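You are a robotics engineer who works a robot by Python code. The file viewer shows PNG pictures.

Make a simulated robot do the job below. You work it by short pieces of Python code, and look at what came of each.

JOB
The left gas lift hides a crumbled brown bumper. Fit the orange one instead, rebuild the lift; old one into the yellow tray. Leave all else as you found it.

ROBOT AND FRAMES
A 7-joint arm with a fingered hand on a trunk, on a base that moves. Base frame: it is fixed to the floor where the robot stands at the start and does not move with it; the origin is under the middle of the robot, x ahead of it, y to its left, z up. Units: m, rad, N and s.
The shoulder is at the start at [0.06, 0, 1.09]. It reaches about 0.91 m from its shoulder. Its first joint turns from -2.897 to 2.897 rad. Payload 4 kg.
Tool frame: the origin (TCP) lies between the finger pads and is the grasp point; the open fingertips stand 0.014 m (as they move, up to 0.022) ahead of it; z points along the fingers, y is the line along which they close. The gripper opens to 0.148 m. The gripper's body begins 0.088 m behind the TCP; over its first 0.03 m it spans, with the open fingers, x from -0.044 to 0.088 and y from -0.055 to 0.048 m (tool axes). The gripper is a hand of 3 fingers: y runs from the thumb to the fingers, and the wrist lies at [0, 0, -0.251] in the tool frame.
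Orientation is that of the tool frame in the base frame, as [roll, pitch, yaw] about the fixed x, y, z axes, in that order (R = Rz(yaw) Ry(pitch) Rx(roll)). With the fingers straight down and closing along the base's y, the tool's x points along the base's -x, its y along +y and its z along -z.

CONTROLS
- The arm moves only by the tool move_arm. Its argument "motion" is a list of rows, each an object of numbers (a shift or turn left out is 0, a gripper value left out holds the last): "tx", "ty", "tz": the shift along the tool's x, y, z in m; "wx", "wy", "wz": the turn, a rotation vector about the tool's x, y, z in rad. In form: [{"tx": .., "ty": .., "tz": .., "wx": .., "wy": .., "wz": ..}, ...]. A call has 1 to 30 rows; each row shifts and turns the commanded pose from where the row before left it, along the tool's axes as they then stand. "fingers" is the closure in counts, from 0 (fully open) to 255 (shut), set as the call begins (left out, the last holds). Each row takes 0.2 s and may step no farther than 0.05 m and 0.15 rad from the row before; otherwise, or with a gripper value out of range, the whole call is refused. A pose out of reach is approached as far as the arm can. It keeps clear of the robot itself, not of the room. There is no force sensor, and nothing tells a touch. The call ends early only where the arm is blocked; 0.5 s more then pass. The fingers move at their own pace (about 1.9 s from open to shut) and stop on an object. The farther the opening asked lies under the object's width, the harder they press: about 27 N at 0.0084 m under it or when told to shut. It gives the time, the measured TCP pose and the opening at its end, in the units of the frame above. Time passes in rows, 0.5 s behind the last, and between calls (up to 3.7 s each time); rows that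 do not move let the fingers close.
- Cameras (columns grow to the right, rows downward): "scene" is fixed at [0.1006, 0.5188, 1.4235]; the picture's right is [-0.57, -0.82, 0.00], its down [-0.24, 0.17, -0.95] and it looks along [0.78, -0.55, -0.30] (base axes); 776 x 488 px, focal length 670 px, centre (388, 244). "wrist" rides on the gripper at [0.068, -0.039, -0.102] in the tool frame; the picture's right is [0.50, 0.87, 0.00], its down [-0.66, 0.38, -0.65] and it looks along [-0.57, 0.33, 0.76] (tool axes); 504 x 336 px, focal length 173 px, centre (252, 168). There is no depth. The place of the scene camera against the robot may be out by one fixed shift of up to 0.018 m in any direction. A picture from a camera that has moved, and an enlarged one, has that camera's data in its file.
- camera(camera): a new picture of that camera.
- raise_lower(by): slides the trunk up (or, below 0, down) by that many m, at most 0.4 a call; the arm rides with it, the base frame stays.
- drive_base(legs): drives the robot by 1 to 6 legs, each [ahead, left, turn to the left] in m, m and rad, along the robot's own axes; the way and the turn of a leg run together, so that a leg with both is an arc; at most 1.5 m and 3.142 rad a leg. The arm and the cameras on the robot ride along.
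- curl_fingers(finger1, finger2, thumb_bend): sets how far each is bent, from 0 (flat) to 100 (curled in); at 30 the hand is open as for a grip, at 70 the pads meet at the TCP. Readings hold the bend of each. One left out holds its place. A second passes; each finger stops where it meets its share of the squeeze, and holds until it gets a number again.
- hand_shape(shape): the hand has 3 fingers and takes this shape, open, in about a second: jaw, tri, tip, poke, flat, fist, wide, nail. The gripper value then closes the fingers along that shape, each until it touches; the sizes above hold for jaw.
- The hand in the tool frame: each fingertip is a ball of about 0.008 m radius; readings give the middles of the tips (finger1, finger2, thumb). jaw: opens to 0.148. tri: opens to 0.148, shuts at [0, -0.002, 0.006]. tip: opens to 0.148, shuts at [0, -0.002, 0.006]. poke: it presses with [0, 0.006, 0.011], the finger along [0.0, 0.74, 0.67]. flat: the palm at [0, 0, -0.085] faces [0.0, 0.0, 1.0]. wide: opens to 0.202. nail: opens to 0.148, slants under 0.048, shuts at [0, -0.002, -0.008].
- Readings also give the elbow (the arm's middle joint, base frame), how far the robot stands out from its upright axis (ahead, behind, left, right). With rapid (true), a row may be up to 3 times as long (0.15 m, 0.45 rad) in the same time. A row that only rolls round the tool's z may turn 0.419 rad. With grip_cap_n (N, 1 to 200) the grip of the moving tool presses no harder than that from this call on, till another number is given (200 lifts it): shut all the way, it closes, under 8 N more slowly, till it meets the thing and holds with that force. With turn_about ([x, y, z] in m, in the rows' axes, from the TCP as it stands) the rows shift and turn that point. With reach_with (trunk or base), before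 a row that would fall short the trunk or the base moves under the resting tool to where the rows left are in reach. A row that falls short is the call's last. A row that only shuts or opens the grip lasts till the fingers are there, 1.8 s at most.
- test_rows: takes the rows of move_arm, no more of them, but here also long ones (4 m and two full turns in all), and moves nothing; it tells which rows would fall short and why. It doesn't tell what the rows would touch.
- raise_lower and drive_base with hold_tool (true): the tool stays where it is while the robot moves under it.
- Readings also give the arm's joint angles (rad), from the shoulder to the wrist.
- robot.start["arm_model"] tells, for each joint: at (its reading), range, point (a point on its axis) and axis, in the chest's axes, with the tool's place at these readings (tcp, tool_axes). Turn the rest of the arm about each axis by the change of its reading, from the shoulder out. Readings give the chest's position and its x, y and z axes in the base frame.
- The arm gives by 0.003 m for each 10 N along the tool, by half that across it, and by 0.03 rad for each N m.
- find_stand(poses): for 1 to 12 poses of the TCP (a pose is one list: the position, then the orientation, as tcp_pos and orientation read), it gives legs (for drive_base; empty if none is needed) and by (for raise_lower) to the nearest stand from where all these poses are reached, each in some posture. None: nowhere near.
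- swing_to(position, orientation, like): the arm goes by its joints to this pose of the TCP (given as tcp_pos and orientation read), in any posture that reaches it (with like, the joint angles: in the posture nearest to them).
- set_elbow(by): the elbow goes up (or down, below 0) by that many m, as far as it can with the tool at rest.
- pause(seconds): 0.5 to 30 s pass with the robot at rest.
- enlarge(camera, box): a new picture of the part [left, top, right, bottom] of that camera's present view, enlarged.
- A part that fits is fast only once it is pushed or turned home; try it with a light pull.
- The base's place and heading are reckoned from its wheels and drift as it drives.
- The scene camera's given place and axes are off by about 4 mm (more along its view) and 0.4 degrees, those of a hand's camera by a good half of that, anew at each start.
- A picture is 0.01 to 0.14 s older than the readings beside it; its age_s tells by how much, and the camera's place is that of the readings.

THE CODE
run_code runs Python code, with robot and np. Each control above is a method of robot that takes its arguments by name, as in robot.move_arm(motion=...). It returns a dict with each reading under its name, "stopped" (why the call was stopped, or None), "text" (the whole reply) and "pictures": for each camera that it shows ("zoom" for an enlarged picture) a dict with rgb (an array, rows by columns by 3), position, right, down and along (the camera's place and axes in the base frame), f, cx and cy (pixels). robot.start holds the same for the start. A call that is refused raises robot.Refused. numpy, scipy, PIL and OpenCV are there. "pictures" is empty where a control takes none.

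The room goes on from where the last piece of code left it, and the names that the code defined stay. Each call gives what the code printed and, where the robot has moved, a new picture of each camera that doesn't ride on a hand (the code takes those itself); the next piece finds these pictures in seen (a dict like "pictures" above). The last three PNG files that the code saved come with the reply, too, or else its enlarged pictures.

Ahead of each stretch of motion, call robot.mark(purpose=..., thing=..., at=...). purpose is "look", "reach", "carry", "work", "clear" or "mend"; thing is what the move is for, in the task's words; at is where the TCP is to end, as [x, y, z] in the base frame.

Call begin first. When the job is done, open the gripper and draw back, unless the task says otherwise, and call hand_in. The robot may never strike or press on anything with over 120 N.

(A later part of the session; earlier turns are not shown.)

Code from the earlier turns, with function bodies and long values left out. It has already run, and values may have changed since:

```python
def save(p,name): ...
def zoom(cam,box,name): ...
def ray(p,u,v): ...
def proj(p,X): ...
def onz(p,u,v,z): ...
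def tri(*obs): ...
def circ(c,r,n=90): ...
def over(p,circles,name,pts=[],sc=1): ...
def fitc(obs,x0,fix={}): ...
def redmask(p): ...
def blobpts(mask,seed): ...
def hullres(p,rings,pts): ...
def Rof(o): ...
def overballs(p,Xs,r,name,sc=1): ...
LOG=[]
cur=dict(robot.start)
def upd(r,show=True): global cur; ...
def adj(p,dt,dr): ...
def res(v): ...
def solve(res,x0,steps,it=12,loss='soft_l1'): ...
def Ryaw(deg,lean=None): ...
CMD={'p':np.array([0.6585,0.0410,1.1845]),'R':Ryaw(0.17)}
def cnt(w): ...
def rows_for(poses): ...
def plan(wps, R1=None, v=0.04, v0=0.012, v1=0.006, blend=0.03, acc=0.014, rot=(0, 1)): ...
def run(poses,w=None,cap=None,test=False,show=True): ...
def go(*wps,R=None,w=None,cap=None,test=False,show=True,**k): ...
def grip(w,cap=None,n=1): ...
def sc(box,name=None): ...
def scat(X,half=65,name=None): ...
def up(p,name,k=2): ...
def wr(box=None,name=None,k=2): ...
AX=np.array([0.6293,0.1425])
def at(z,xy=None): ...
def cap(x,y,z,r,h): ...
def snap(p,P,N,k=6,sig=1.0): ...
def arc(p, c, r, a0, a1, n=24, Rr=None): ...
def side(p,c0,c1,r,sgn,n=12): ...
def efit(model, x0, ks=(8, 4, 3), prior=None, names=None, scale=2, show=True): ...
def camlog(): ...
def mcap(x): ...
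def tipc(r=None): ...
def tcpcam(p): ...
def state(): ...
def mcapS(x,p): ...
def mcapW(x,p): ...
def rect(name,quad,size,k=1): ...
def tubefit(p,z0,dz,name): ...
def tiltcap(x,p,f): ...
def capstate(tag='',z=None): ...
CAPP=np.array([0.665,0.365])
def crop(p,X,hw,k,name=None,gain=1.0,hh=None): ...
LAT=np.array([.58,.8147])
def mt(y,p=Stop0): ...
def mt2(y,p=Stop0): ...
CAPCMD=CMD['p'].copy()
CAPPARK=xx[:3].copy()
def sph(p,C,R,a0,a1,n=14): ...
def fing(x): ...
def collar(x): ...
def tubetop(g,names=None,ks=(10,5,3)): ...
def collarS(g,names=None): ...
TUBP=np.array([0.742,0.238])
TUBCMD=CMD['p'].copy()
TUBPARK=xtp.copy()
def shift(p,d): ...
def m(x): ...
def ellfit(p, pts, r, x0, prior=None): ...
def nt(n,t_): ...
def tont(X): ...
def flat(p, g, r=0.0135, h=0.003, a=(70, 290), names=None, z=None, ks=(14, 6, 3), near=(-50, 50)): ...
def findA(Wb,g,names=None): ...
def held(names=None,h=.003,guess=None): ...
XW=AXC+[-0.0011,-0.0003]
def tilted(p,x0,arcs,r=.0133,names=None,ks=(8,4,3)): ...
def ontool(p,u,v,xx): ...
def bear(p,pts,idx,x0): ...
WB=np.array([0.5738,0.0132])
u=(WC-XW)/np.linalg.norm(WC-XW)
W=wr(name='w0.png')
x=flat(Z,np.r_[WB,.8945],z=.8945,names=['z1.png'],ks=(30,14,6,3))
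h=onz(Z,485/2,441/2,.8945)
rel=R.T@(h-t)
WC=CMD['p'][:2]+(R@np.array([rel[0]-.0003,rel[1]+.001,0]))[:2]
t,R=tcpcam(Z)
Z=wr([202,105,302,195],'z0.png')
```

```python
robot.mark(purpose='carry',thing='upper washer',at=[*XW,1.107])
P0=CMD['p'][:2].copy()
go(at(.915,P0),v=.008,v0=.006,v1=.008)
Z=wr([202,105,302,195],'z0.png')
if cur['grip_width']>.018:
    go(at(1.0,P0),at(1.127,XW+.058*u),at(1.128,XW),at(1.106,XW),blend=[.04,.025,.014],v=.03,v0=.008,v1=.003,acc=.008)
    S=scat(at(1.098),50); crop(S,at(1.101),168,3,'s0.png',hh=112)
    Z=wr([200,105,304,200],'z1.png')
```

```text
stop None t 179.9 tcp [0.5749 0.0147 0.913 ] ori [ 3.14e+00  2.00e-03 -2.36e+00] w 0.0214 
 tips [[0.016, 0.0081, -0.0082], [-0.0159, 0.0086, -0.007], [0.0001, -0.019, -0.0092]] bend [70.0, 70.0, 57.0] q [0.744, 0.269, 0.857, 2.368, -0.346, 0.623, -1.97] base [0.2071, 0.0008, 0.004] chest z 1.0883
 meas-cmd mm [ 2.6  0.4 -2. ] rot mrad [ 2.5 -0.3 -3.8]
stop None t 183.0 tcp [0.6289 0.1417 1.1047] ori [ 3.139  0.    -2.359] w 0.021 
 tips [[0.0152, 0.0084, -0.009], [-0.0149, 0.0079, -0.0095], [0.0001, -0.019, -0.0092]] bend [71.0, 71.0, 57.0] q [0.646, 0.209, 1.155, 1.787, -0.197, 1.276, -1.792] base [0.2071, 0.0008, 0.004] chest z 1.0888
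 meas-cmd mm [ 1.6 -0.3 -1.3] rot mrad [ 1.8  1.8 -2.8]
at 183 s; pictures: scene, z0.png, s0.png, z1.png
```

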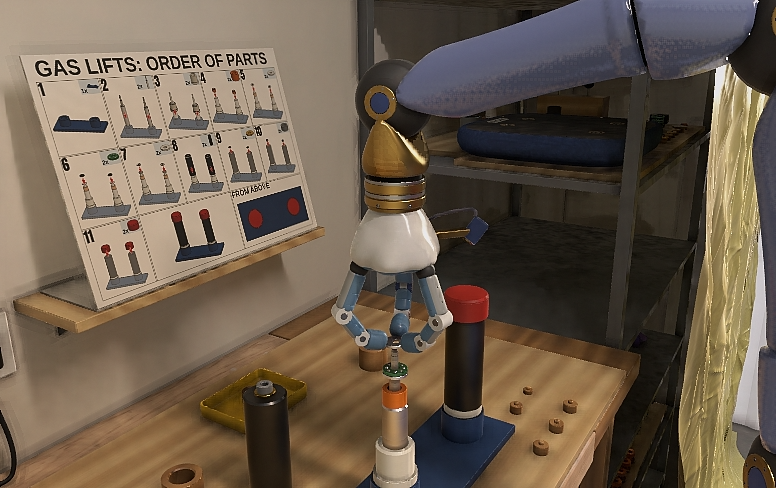

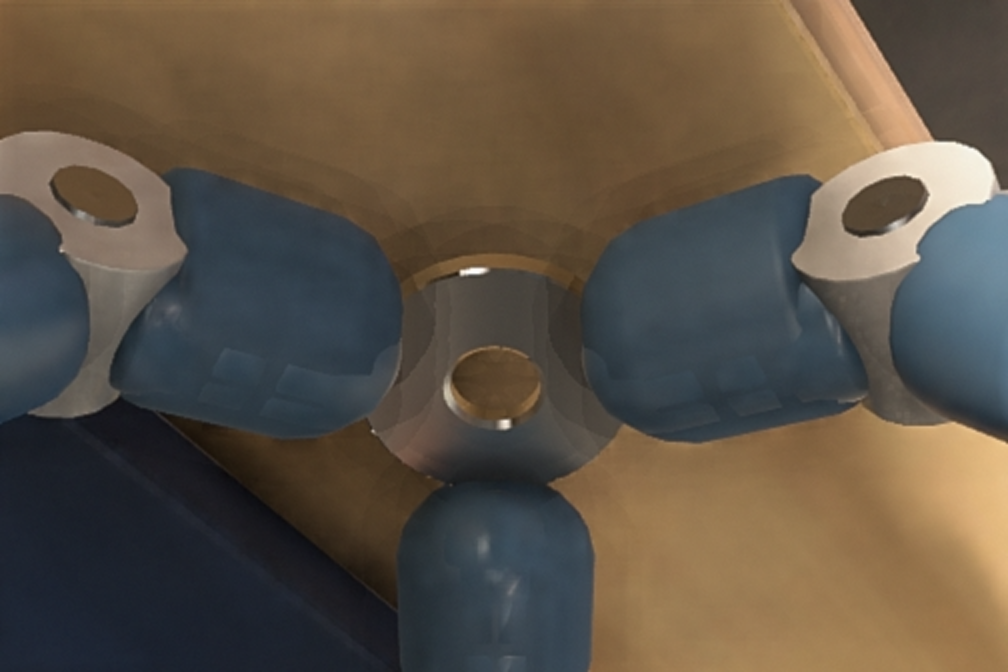

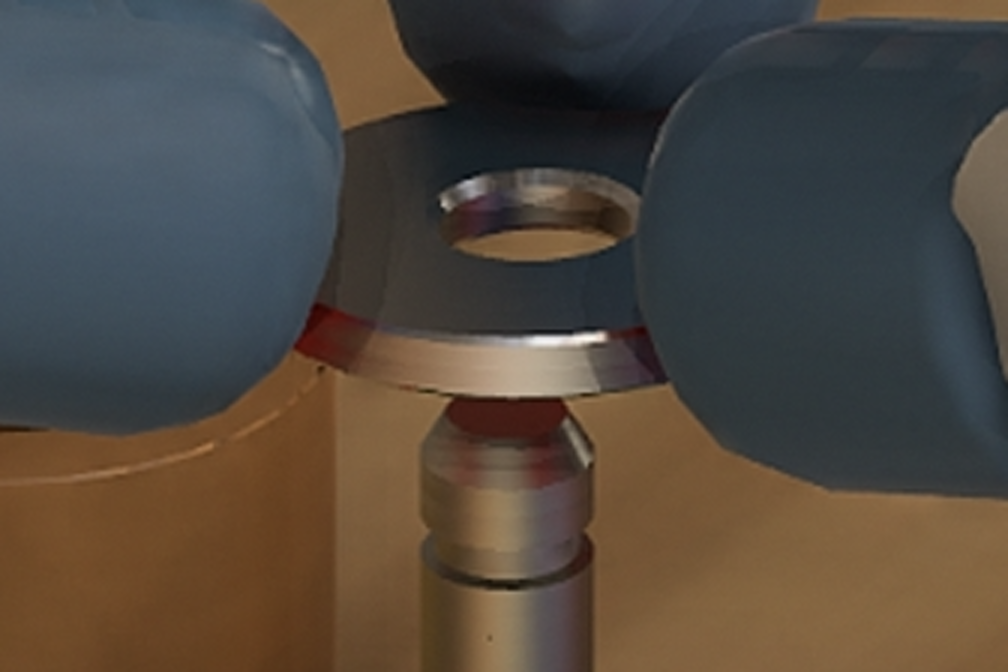

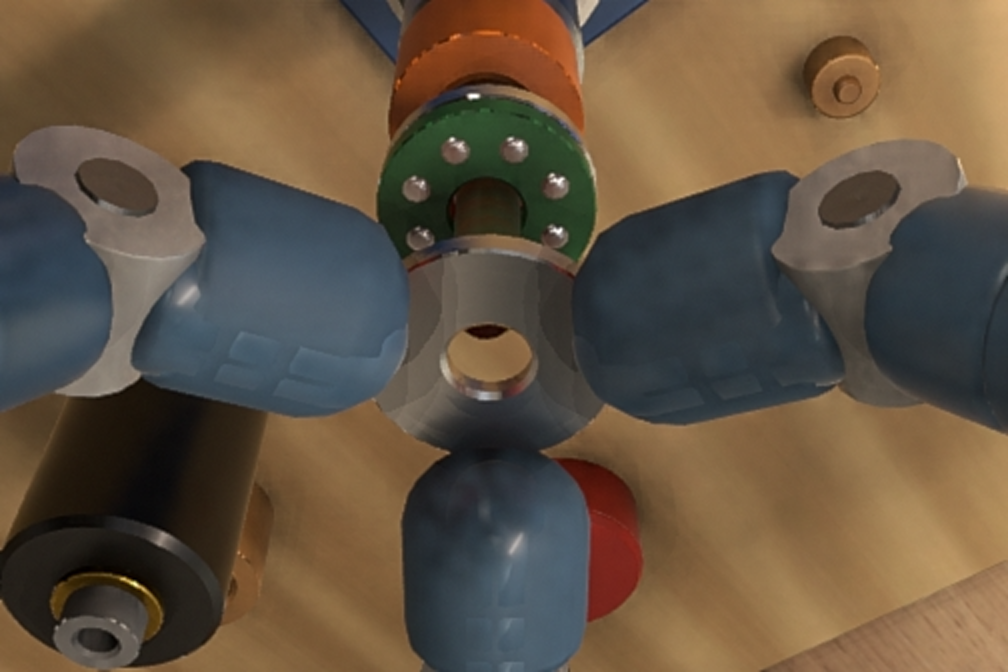

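```python
XB=XW+np.array([.0008,.00135])
go(at(1.1015,XB),v=.003,v0=.002,v1=.002)
S=scat(at(1.098),50); crop(S,at(1.099),168,3,'s0.png',hh=112)
Z=wr([200,105,304,200],'z1.png')
```

```text
stop None t 183.7 tcp [0.631  0.143  1.1014] ori [ 3.14   0.    -2.361] w 0.021 
 tips [[0.0152, 0.0084, -0.009], [-0.0149, 0.0079, -0.0095], [0.0001, -0.019, -0.0092]] bend [71.0, 71.0, 57.0] q [0.632, 0.222, 1.15, 1.791, -0.209, 1.265, -1.778] base [0.2071, 0.0008, 0.004] chest z 1.0888
 meas-cmd mm [ 2.9 -0.3 -0.1] rot mrad [ 1.1  1.1 -4.8]
at 184 s; pictures: scene, s0.png, z1.png
```

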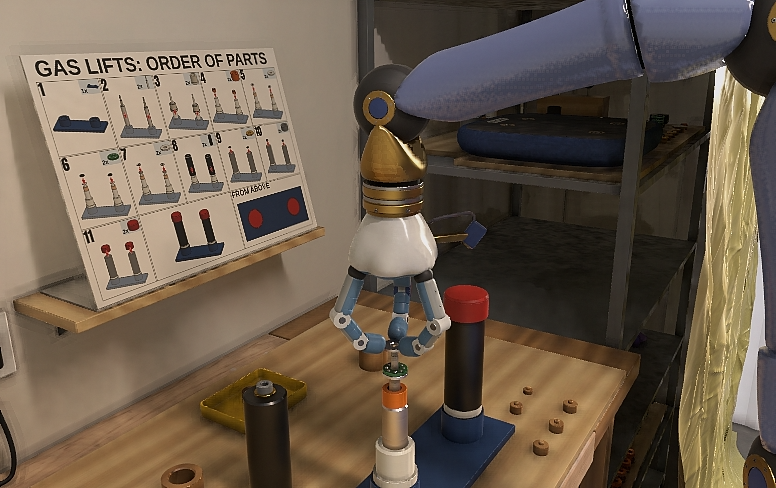

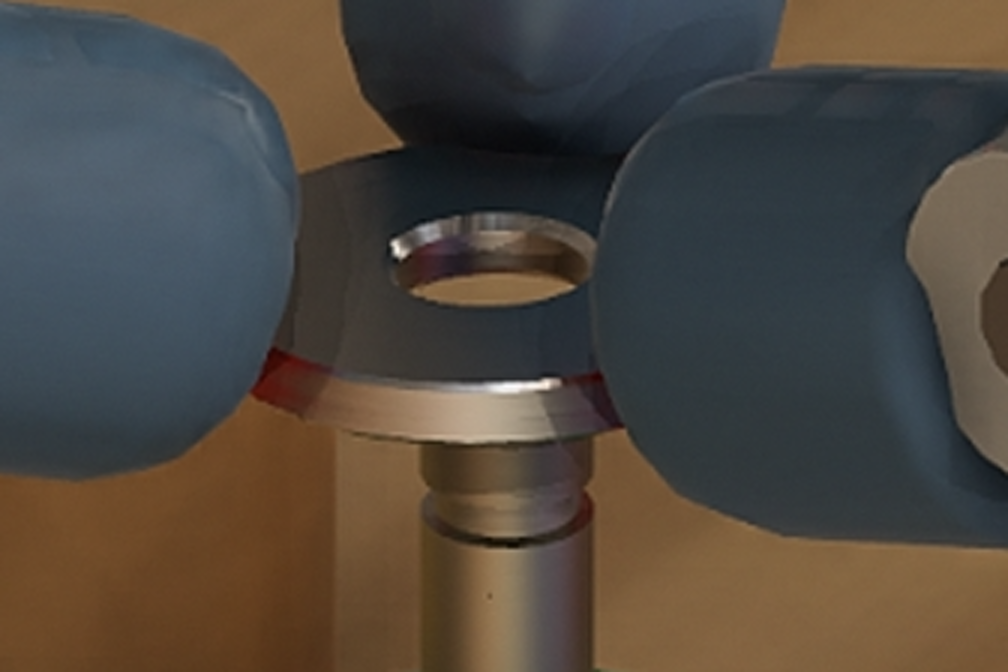

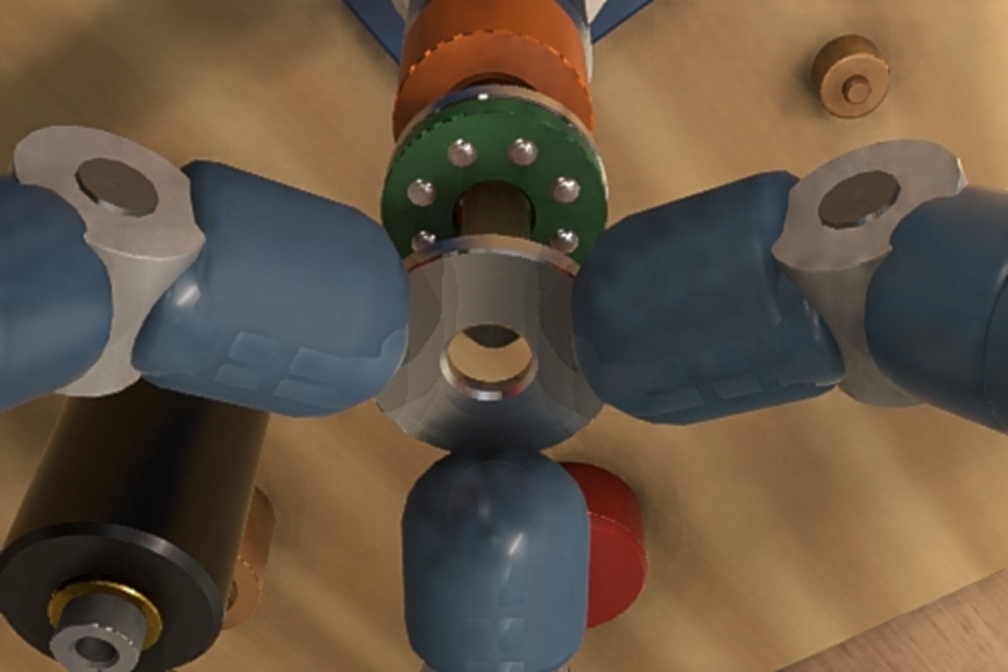

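```python
XB=XB+np.array([-.0005,-.0004])
robot.mark(purpose='carry',thing='upper washer',at=[*XB,1.079])
go(at(1.0995,XB),at(1.088,XB),v=.0035,v0=.002,v1=.003,blend=.001)
S=scat(at(1.088),50); crop(S,at(1.086),252,2,'s0.png',hh=168)
Z=wr([200,105,304,200],'z1.png')
```

```text
stop None t 184.9 tcp [0.628  0.1424 1.0881] ori [ 3.140e+00  2.000e-03 -2.357e+00] w 0.0203 
 tips [[0.0146, 0.0079, -0.0096], [-0.0149, 0.0079, -0.0095], [0.0002, -0.0196, -0.0083]] bend [71.0, 71.0, 57.0] q [0.623, 0.232, 1.141, 1.826, -0.222, 1.225, -1.766] base [0.2071, 0.0008, 0.004] chest z 1.0888
 meas-cmd mm [ 0.4 -0.5  0.1] rot mrad [ 2.5 -0.3 -0.8]
at 185 s; pictures: scene, s0.png, z1.png
```

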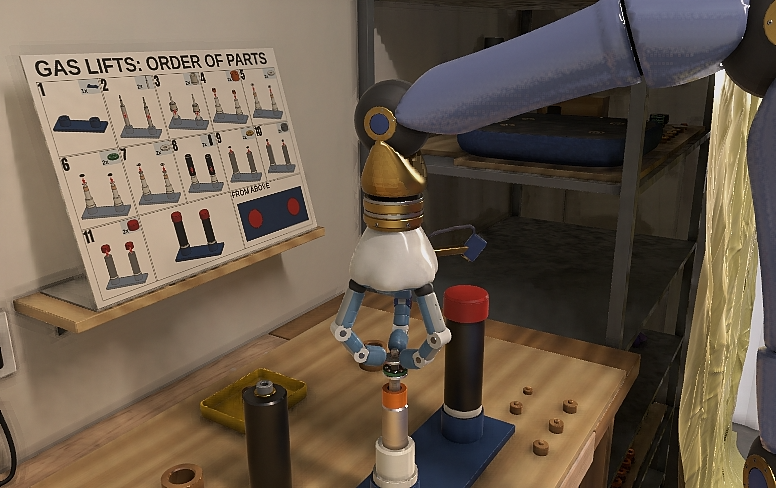

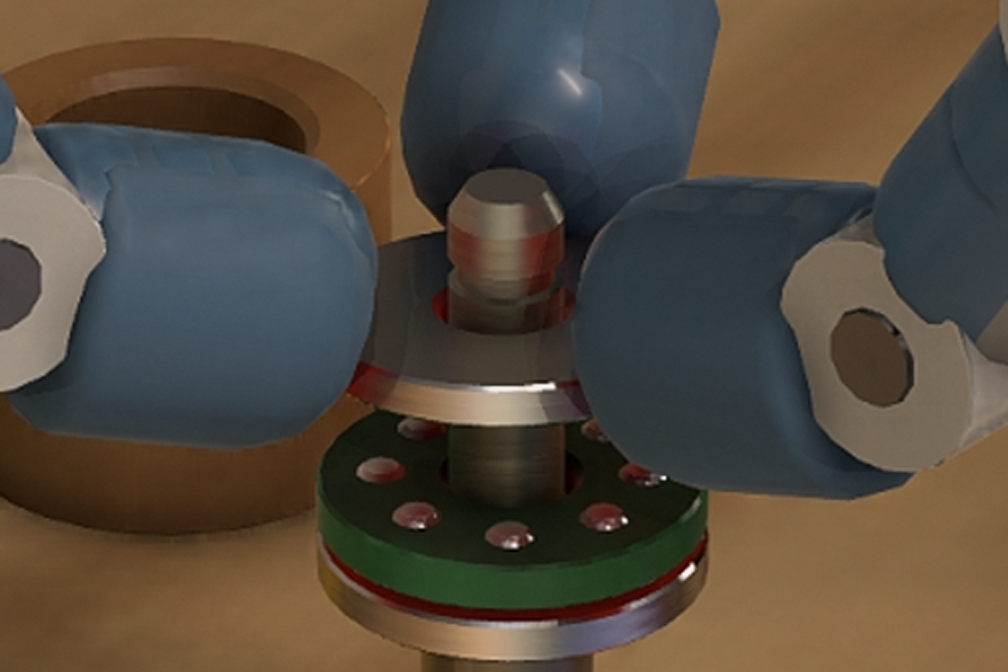

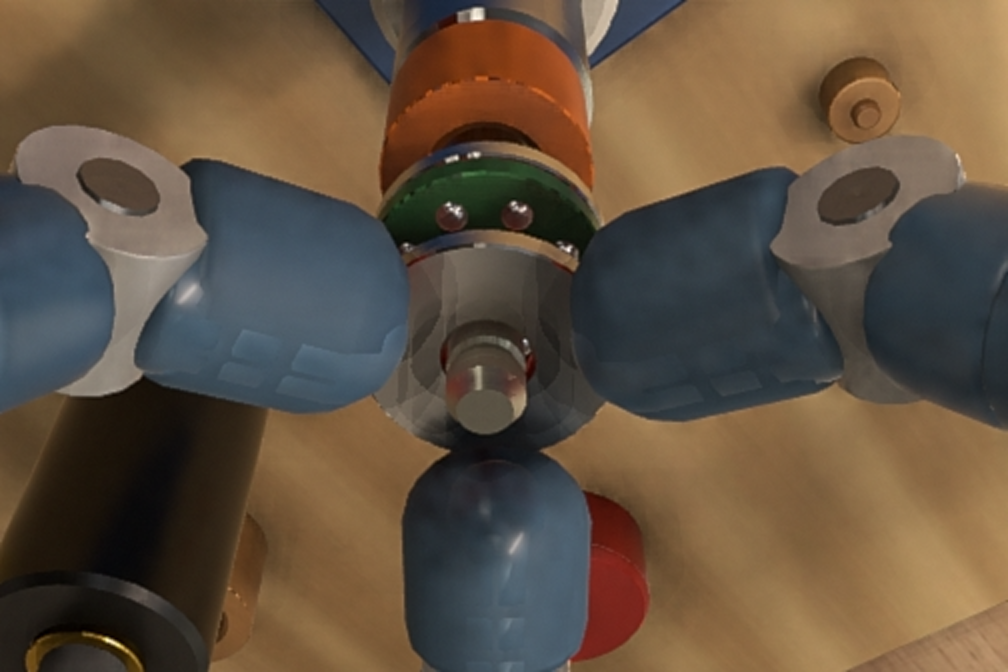

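```python
go(at(1.0786,XB),v=.004,v0=.003,v1=.002,show=False)
robot.mark(purpose='clear',thing='upper washer',at=[*XB,1.112])
grip(.040,25)
S=scat(at(1.07),50); crop(S,at(1.066),330,1.5,'s0.png',hh=244)
Z=wr([200,105,304,200],'z0.png')
```

```text
stop None t 187.1 tcp [0.6289 0.1422 1.0775] ori [ 3.138  0.    -2.359] w 0.0445 
 tips [[0.0239, 0.0148, -0.0085], [-0.0219, 0.0136, -0.0081], [-0.0002, -0.0279, -0.0077]] bend [64.0, 64.0, 51.0] q [0.616, 0.243, 1.134, 1.847, -0.234, 1.201, -1.758] base [0.2071, 0.0008, 0.004] chest z 1.0888
 meas-cmd mm [ 1.3 -0.7 -1.1] rot mrad [ 2.5  2.5 -2.8]
at 187 s; pictures: scene, s0.png, z0.png
```

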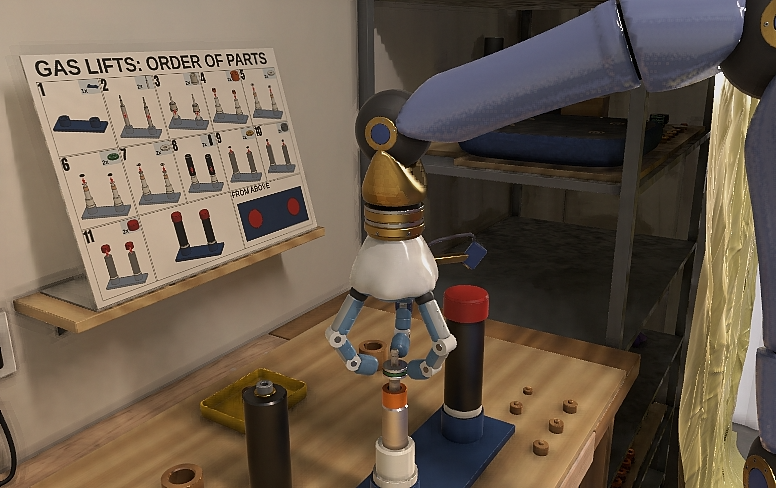

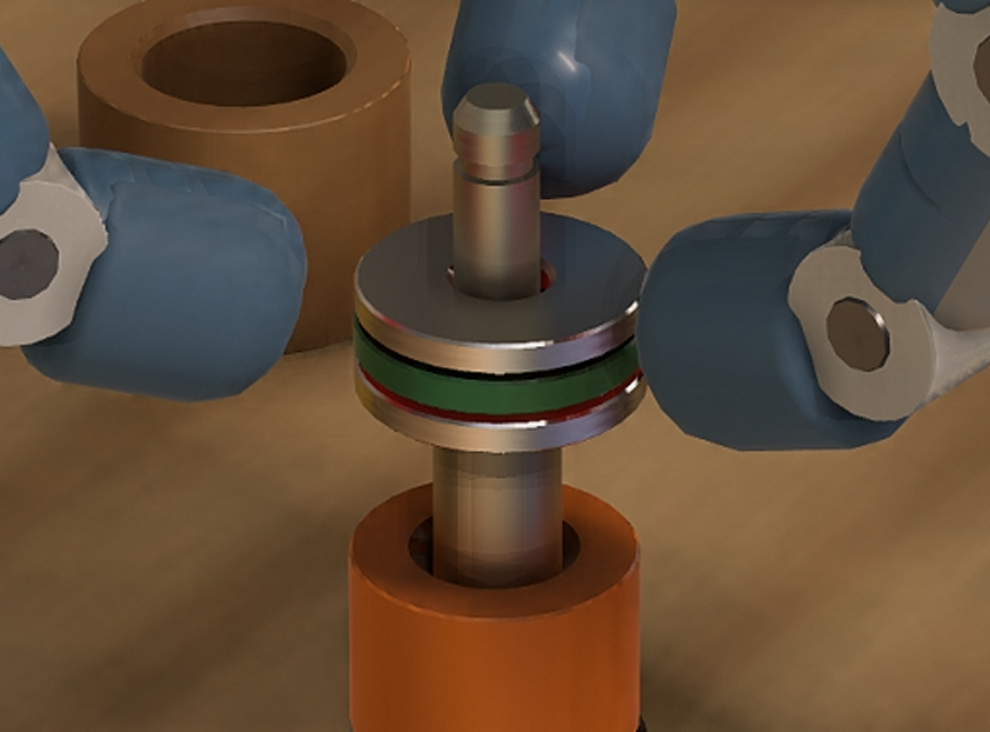

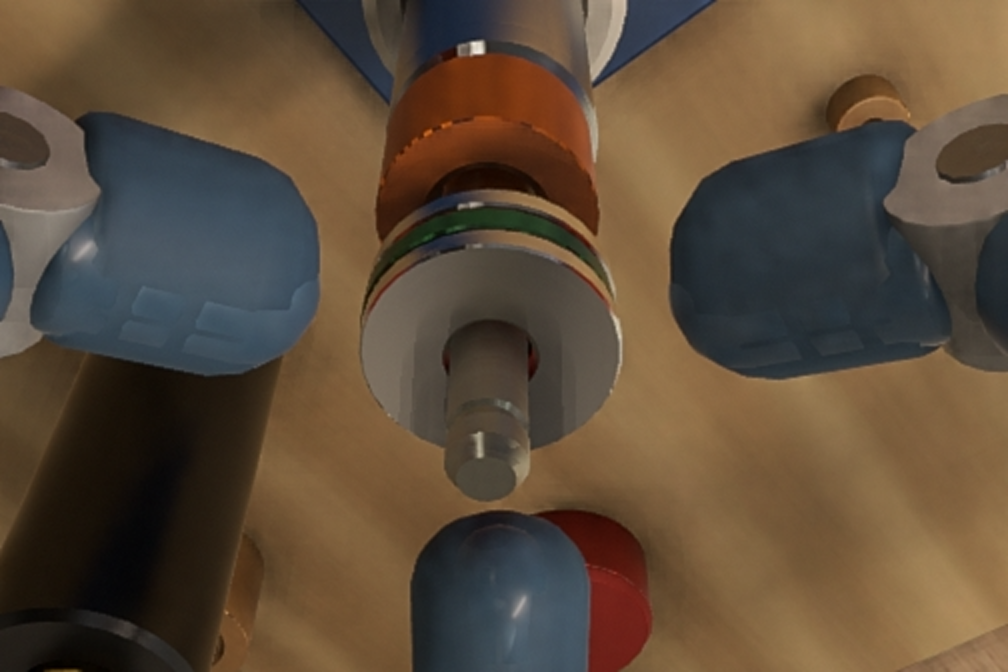

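```python
print(TUBP,TUBPARK,TUBCMD,CAPP,CAPPARK,CAPCMD)
TC=np.array(TUBCMD[:2]); u2=(TC-XB)/np.linalg.norm(TC-XB)
robot.mark(purpose='reach',thing='black tube',at=[*TC,1.0115])
go(at(1.122,XB),at(1.119,XB+.06*u2),at(1.085,TC),at(1.062,TC),blend=[.014,.025,.015],v=.03,v0=.008,v1=.006,acc=.009)
upd(robot.hand_shape(shape='jaw'))
W=wr(name='w0.png')
S=scat(at(1.02),110,'s0.png')
```

```text
[0.742 0.238] [0.74588544 0.23798141 1.0257463 ] [0.742  0.238  1.0115] [0.665 0.365] [0.66782373 0.36671735 0.92233393] [0.665 0.365 0.908]
stop None t 189.6 tcp [0.7447 0.2357 1.0622] ori [ 3.138  0.    -2.359] w 0.0383 
 tips [[0.0239, 0.0148, -0.0085], [-0.0235, 0.0133, -0.0079], [-0.0002, -0.0279, -0.0077]] bend [64.0, 64.0, 52.0] q [0.065, 0.717, 0.92, 1.257, -0.553, 1.426, -1.545] base [0.2071, 0.0008, 0.004] chest z 1.0888
 meas-cmd mm [ 2.7 -2.3  0.2] rot mrad [ 2.5  2.5 -2.8]
stop None t 190.5 tcp [0.7445 0.2363 1.0626] ori [ 3.14   0.    -2.359] w 0.1395 
 tips [[0.069, 0.0403, 0.0068], [-0.068, 0.0389, 0.0064], [-0.0001, -0.0803, 0.0063]] bend [31.0, 32.0, 33.0] q [0.065, 0.716, 0.922, 1.26, -0.553, 1.422, -1.543] base [0.2071, 0.0008, 0.004] chest z 1.0888
at 191 s; pictures: scene, w0.png, s0.png
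```

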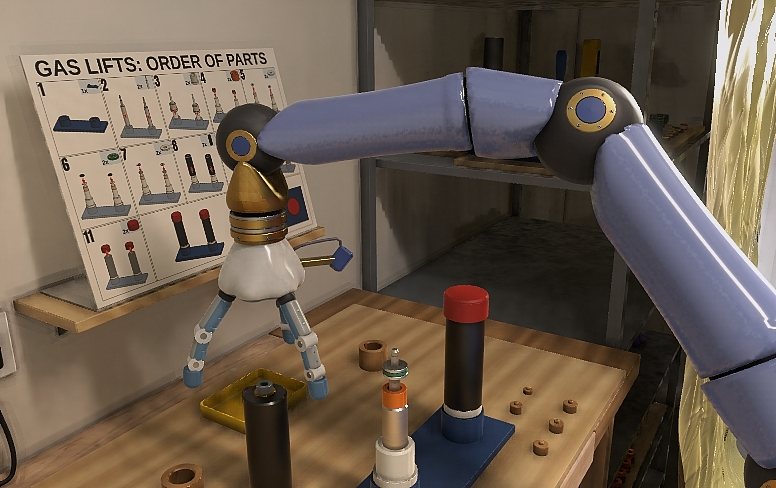

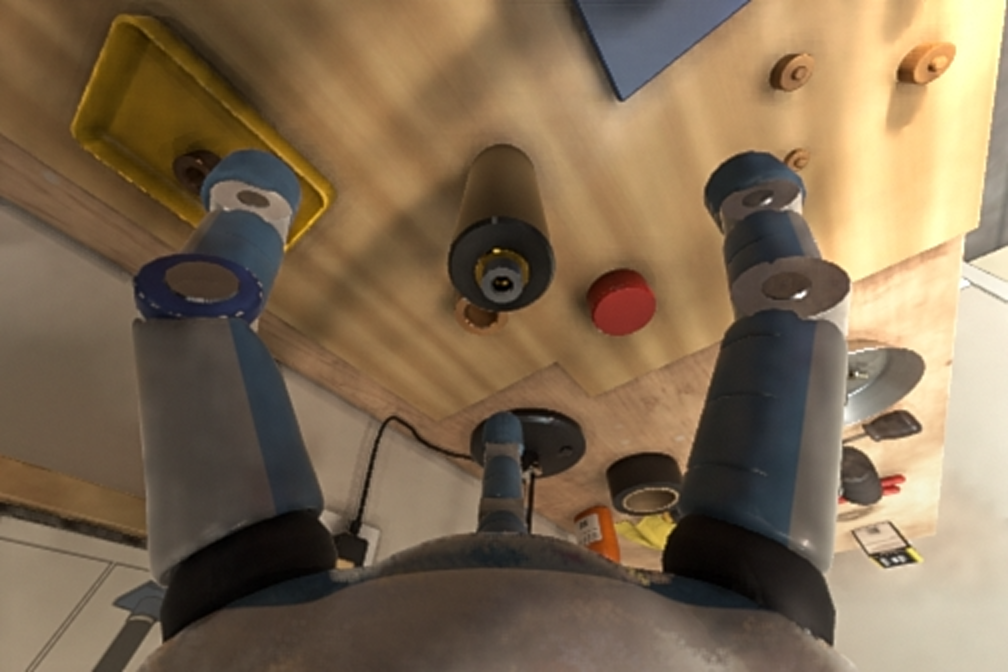

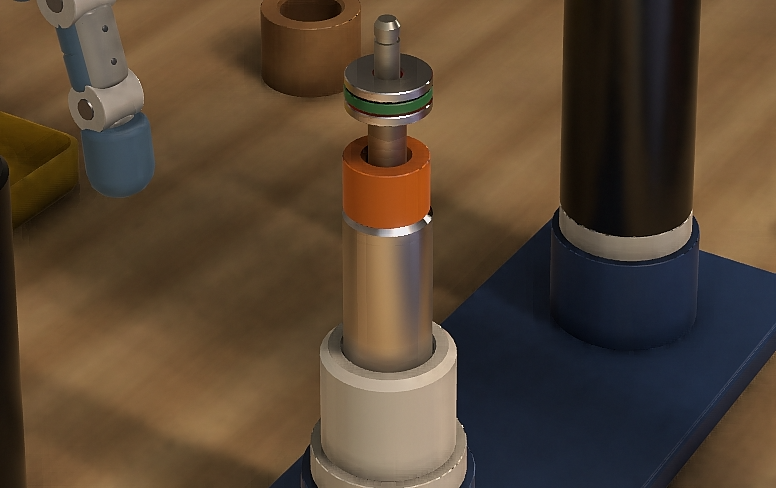

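```python
x,Wb=tubetop(TUBPARK,['z0.png'])
S=scat(TUBPARK,50,'s0.png')
for l in LOG:
    if l['tcp_pos'][0]>.66 and .19<l['tcp_pos'][1]<.26 or (l['tcp_pos'][2]>1.14 and .04<l['grip_width']<.055): print(l['clock'],l.get('cmd'),l['tcp_pos'],l['grip_width'],l['fingertips'])
```

```text
fit [0.74483 0.2405  1.02547] med res px 0.21 p80 0.32
  tube top in tool [-3.2  1.  36.1]
52.2 [0.742 0.238 1.018] [0.7446, 0.2368, 1.0169] 0.0446 [[0.0243, 0.0129, 0.0055], [-0.0266, 0.0144, 0.0046], [0.001, -0.0287, 0.0053]]
53.2 [0.742  0.238  1.0115] [0.7438, 0.2379, 1.0119] 0.0447 [[0.0227, 0.0139, 0.0046], [-0.0266, 0.0144, 0.0046], [0.001, -0.0287, 0.0053]]
54.6 [0.742  0.238  1.0115] [0.7439, 0.238, 1.0116] 0.0664 [[0.0356, 0.0205, 0.0059], [-0.0354, 0.0209, 0.006], [-0.0004, -0.041, 0.0062]]
189.6 [0.742 0.238 1.062] [0.7447, 0.2357, 1.0622] 0.0383 [[0.0239, 0.0148, -0.0085], [-0.0235, 0.0133, -0.0079], [-0.0002, -0.0279, -0.0077]]
190.5 None [0.7445, 0.2363, 1.0626] 0.1395 [[0.069, 0.0403, 0.0068], [-0.068, 0.0389, 0.0064], [-0.0001, -0.0803, 0.0063]]
at 191 s; pictures: z0.png, s0.png
```

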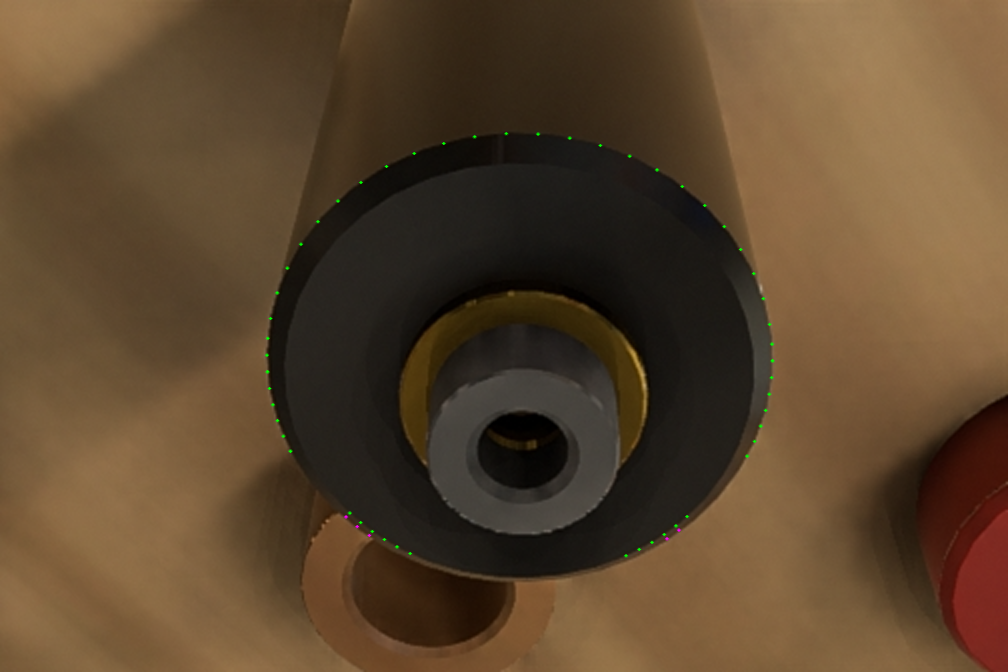

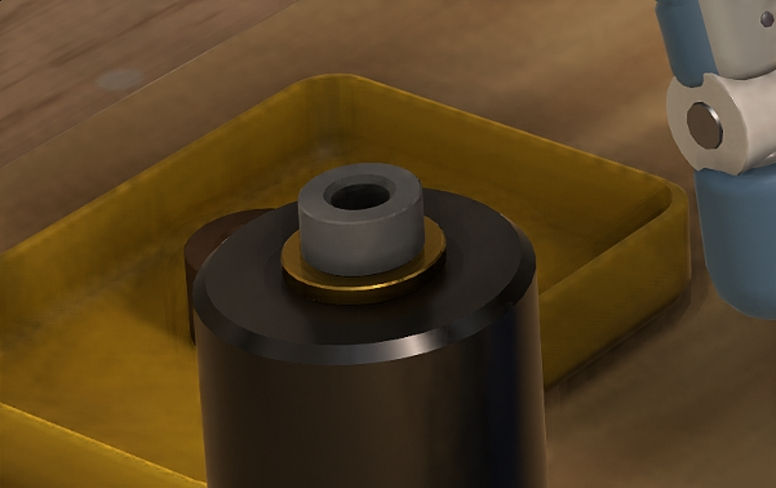

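```python
R=Ryaw(45)
TC=np.array([.742,.238])+(R@np.array([-.0028,.0012,0]))[:2]; print(TC)
go(at(1.04,TC),at(1.0115,TC),w=.066,cap=22,v=.008,v0=.005,v1=.004,blend=.01)
x,Wb=tubetop(TUBPARK,['z0.png'])
S=scat(TUBPARK,80,'s0.png')
```

```text
[0.74313137 0.24082843]
stop None t 192.5 tcp [0.7454 0.2392 1.0117] ori [ 3.138  0.    -2.359] w 0.0669 
 tips [[0.0342, 0.019, 0.0068], [-0.0339, 0.0194, 0.0057], [-0.0002, -0.0453, 0.0064]] bend [53.0, 53.0, 50.0] q [0.072, 0.771, 0.915, 1.347, -0.606, 1.311, -1.497] base [0.2071, 0.0008, 0.004] chest z 1.0912
 meas-cmd mm [ 2.3 -1.6  0.2] rot mrad [ 2.5  2.5 -2.8]
 fit [0.74512 0.2389  1.02609] med res px 0.23 p80 0.27
  tube top in tool [  0.4  -0.3 -14.2]
at 192 s; pictures: scene, z0.png, s0.png
```

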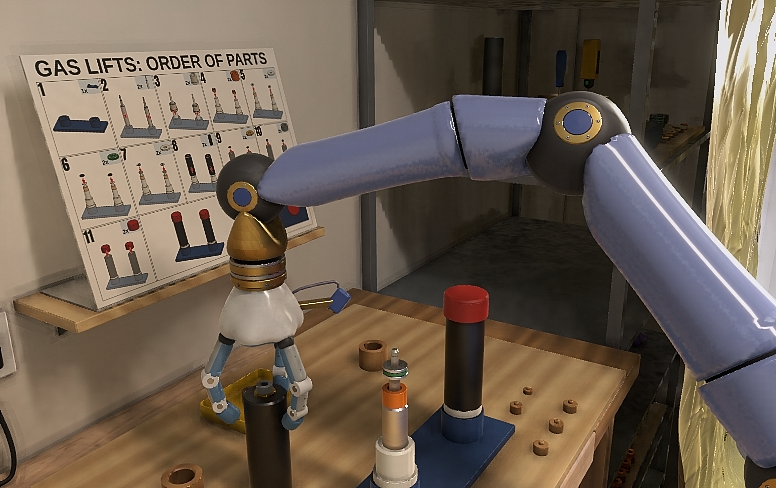

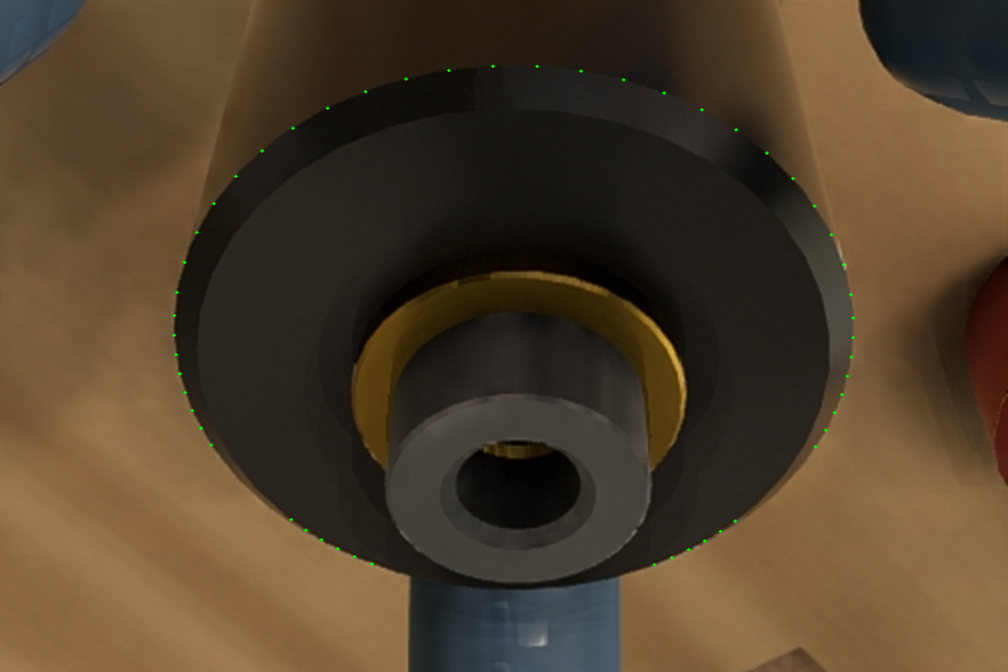

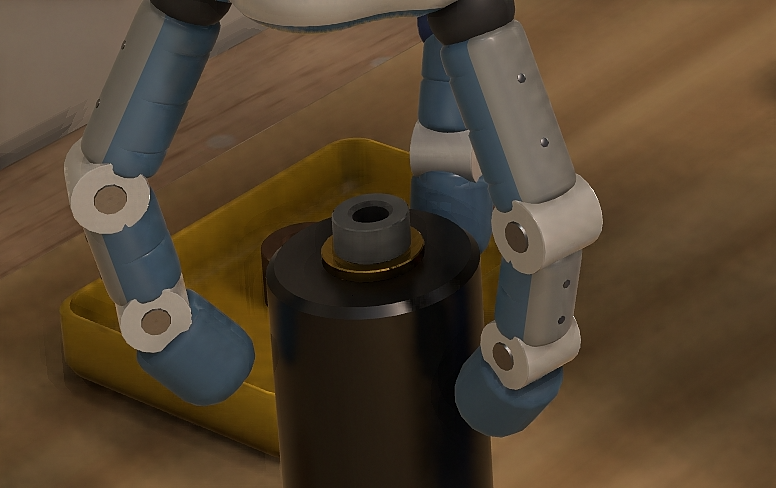

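```python
grip(0,6)
x,Wb=tubetop(TUBPARK,['z0.png'])
S=scat(TUBPARK,80,'s0.png')
```

```text
stop None t 193.9 tcp [0.7454 0.2395 1.0112] ori [ 3.138e+00 -1.000e-03 -2.357e+00] w 0.0436 
 tips [[0.026, 0.0139, 0.0059], [-0.0267, 0.0162, 0.0061], [0.0001, -0.0298, 0.0062]] bend [58.0, 57.0, 58.0] q [0.072, 0.771, 0.915, 1.347, -0.606, 1.311, -1.497] base [0.2071, 0.0008, 0.004] chest z 1.0912
 meas-cmd mm [ 2.3 -1.3 -0.3] rot mrad [ 1.8  3.2 -0.8]
 fit [0.74514 0.23885 1.02602] med res px 0.23 p80 0.27
  tube top in tool [  0.5  -0.6 -14.6]
at 194 s; pictures: scene, z0.png, s0.png
```

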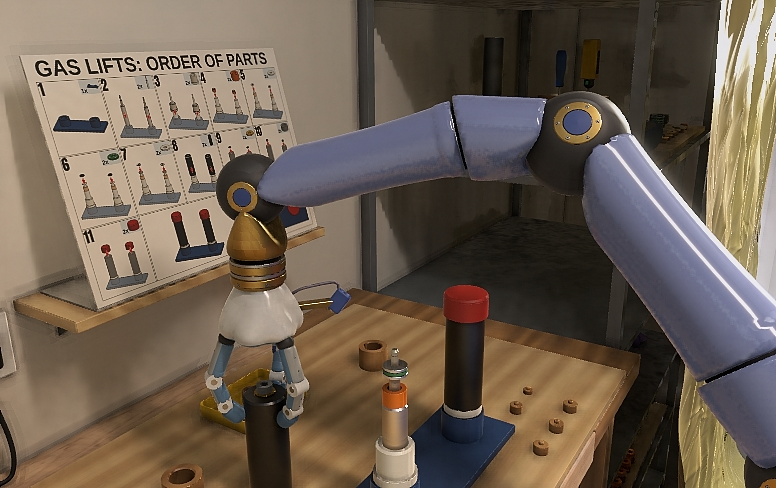

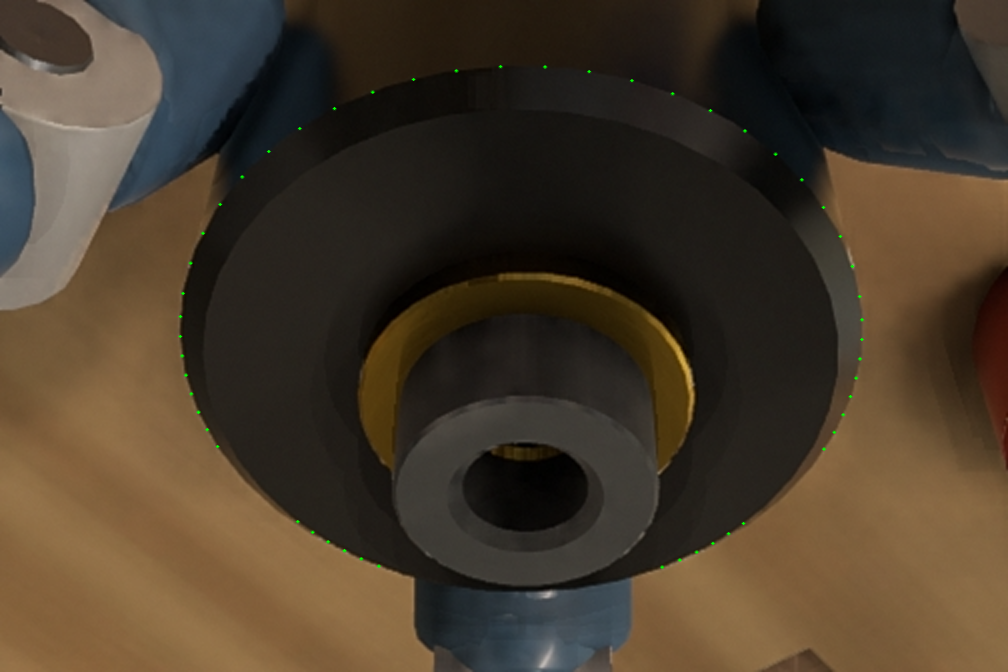

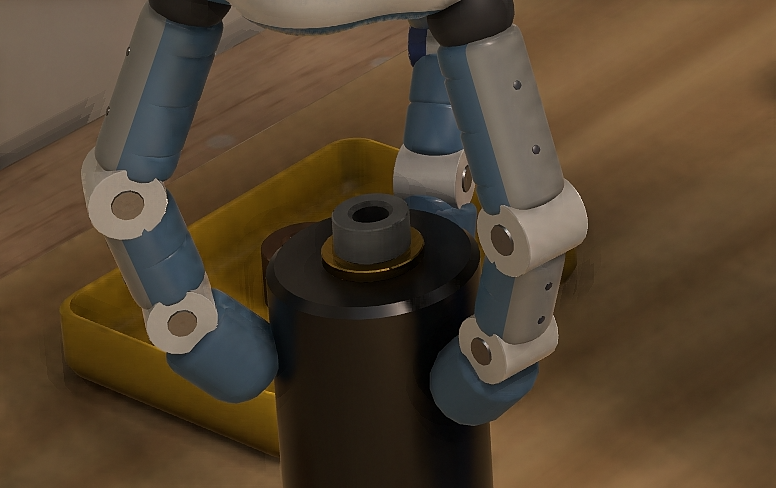

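```python
XT=np.array([.6277,.1407])
wp=[at(1.10,TC),np.array([.70,.203,1.232]),at(1.246,XT),at(1.226,XT)]
print(go(*wp,test=True,v=.024,v0=.004,v1=.003,acc=.006,blend=[.04,.04,.016]))
robot.mark(purpose='carry',thing='black tube',at=[*XT,1.226])
run([(CMD['p'],CMD['R'])]+plan(wp,v=.024,v0=.003,v1=.003,acc=.005,blend=[.04,.04,.016]),cap=22)
x,Wb=tubetop(at(1.24,XT+[.002,0]),['z0.png'])
S=scat(at(1.16),170,'s0.png')
W=wr(name='w0.png')
```

```text
every row is in reach
fingertips at the last pose, as now bent (base frame): [[0.601, 0.132, 1.22], [0.637, 0.17, 1.22], [0.65, 0.119, 1.22]]
stop None t 198.3 tcp [0.6296 0.1408 1.2249] ori [ 3.139e+00 -1.000e-03 -2.357e+00] w 0.0432 
 tips [[0.0243, 0.0151, 0.0063], [-0.0267, 0.0162, 0.0061], [-0.0001, -0.0282, 0.0047]] bend [59.0, 57.0, 58.0] q [0.583, 0.176, 1.114, 1.428, -0.155, 1.635, -1.836] base [0.2071, 0.0008, 0.004] chest z 1.0908
 meas-cmd mm [ 1.9  0.1 -1.1] rot mrad [ 1.1  2.5 -0.8]
 fit [0.62861 0.14087 1.23903] med res px 0.27 p80 0.69
  tube top in tool [ -0.5   0.5 -14.8]
at 198 s; pictures: scene, z0.png, s0.png, w0.png
```

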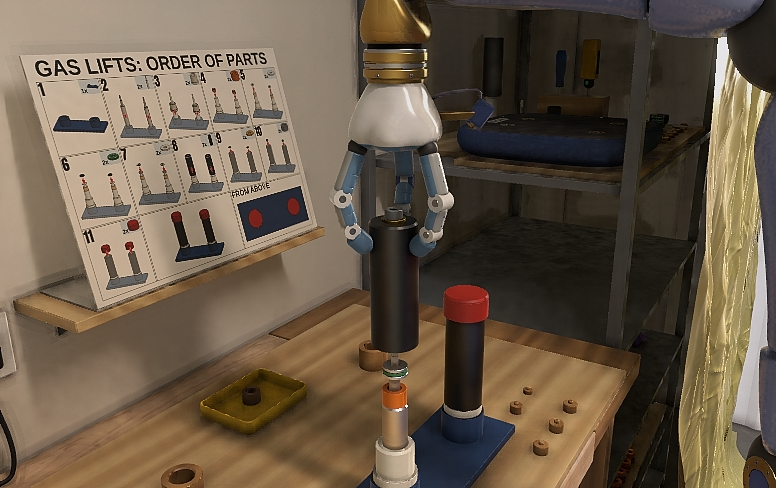

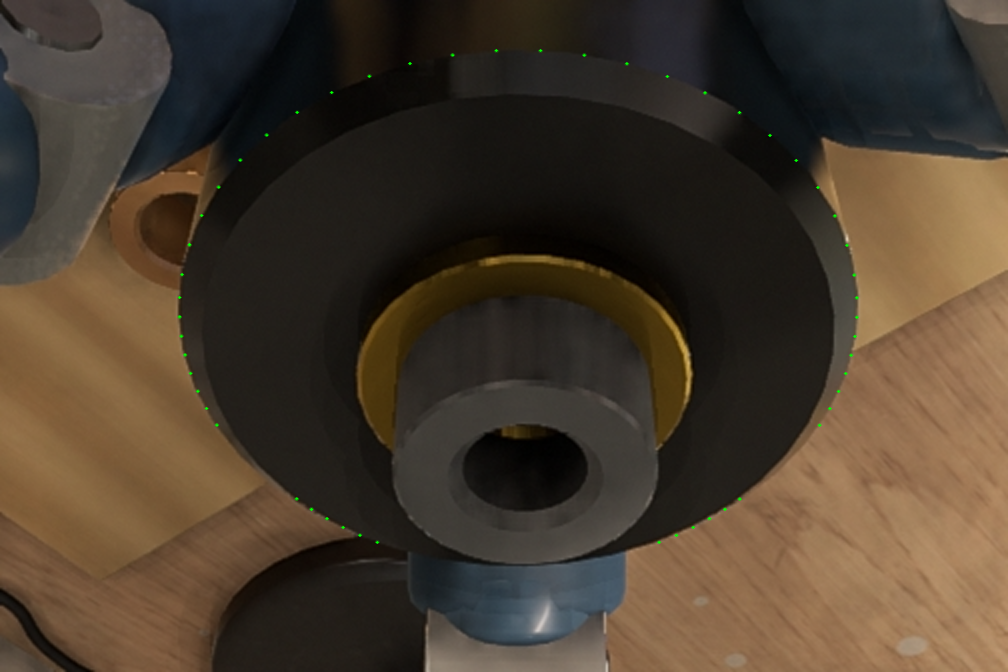

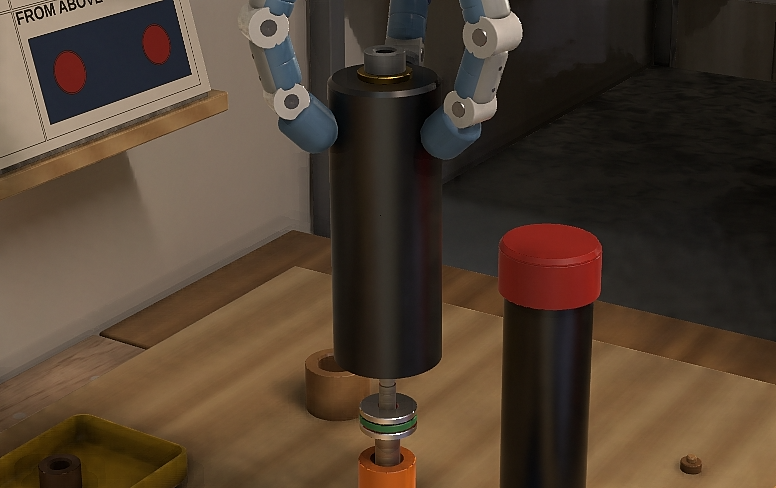

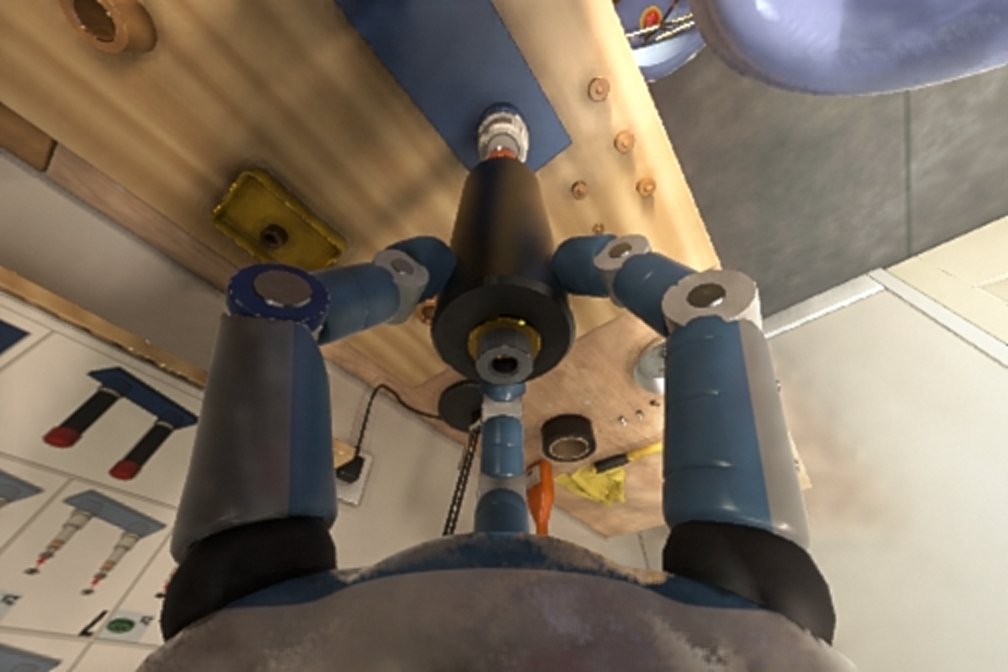

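```python
Sa=scat(at(1.165),140); Sb=scat(at(1.09),65,'s0.png'); Sc=scat(at(.985),65)
Wa=wr([196,45,308,150],'w0.png')
def latS(p,z0,z1,r,g=0,names=None):
    return efit(lambda y:[(p,side(p,at(z0,AX+y[0]*LAT),at(z1,AX+y[0]*LAT),r,s,10)) for s in (1,-1)],[g],ks=(10,5,3),show=False,names=names)[0]*1000
WL=np.array([.966,-.259])
def latW(p,z0,z1,r,g=0,names=None):
    return efit(lambda y:[(p,side(p,at(z0,AX+y[0]*WL),at(z1,AX+y[0]*WL),r,s,10)) for s in (1,-1)],[g],ks=(10,5,3),show=False,names=names)[0]*1000
print('scene: tube top',latS(Sa,1.228,1.236,.025),'mid',latS(Sa,1.16,1.18,.025),'bottom',latS(Sa,1.108,1.125,.025),'| pin',latS(Sb,1.083,1.089,.0041),'sleeve',latS(Sc,.96,.984,.0215),'cart',latS(Sc,1.0,1.028,.014))
print('wrist: tube bottom',latW(Wa,1.108,1.13,.025),'mid',latW(Wa,1.16,1.19,.025),'sleeve',latW(Wa,.96,.985,.0215,names=['z0.png']))
```

```text
scene: tube top 0.6056224926540121 mid 0.5120376530823262 bottom -0.2051734684441144 | pin -0.11593767556867629 sleeve -0.5198056334752469 cart -0.2537612482474193
wrist: tube bottom -0.23817793401728413 mid -0.4905847351287029 sleeve 0.6196716926316822
at 198 s; pictures: s0.png, w0.png, z0.png
```

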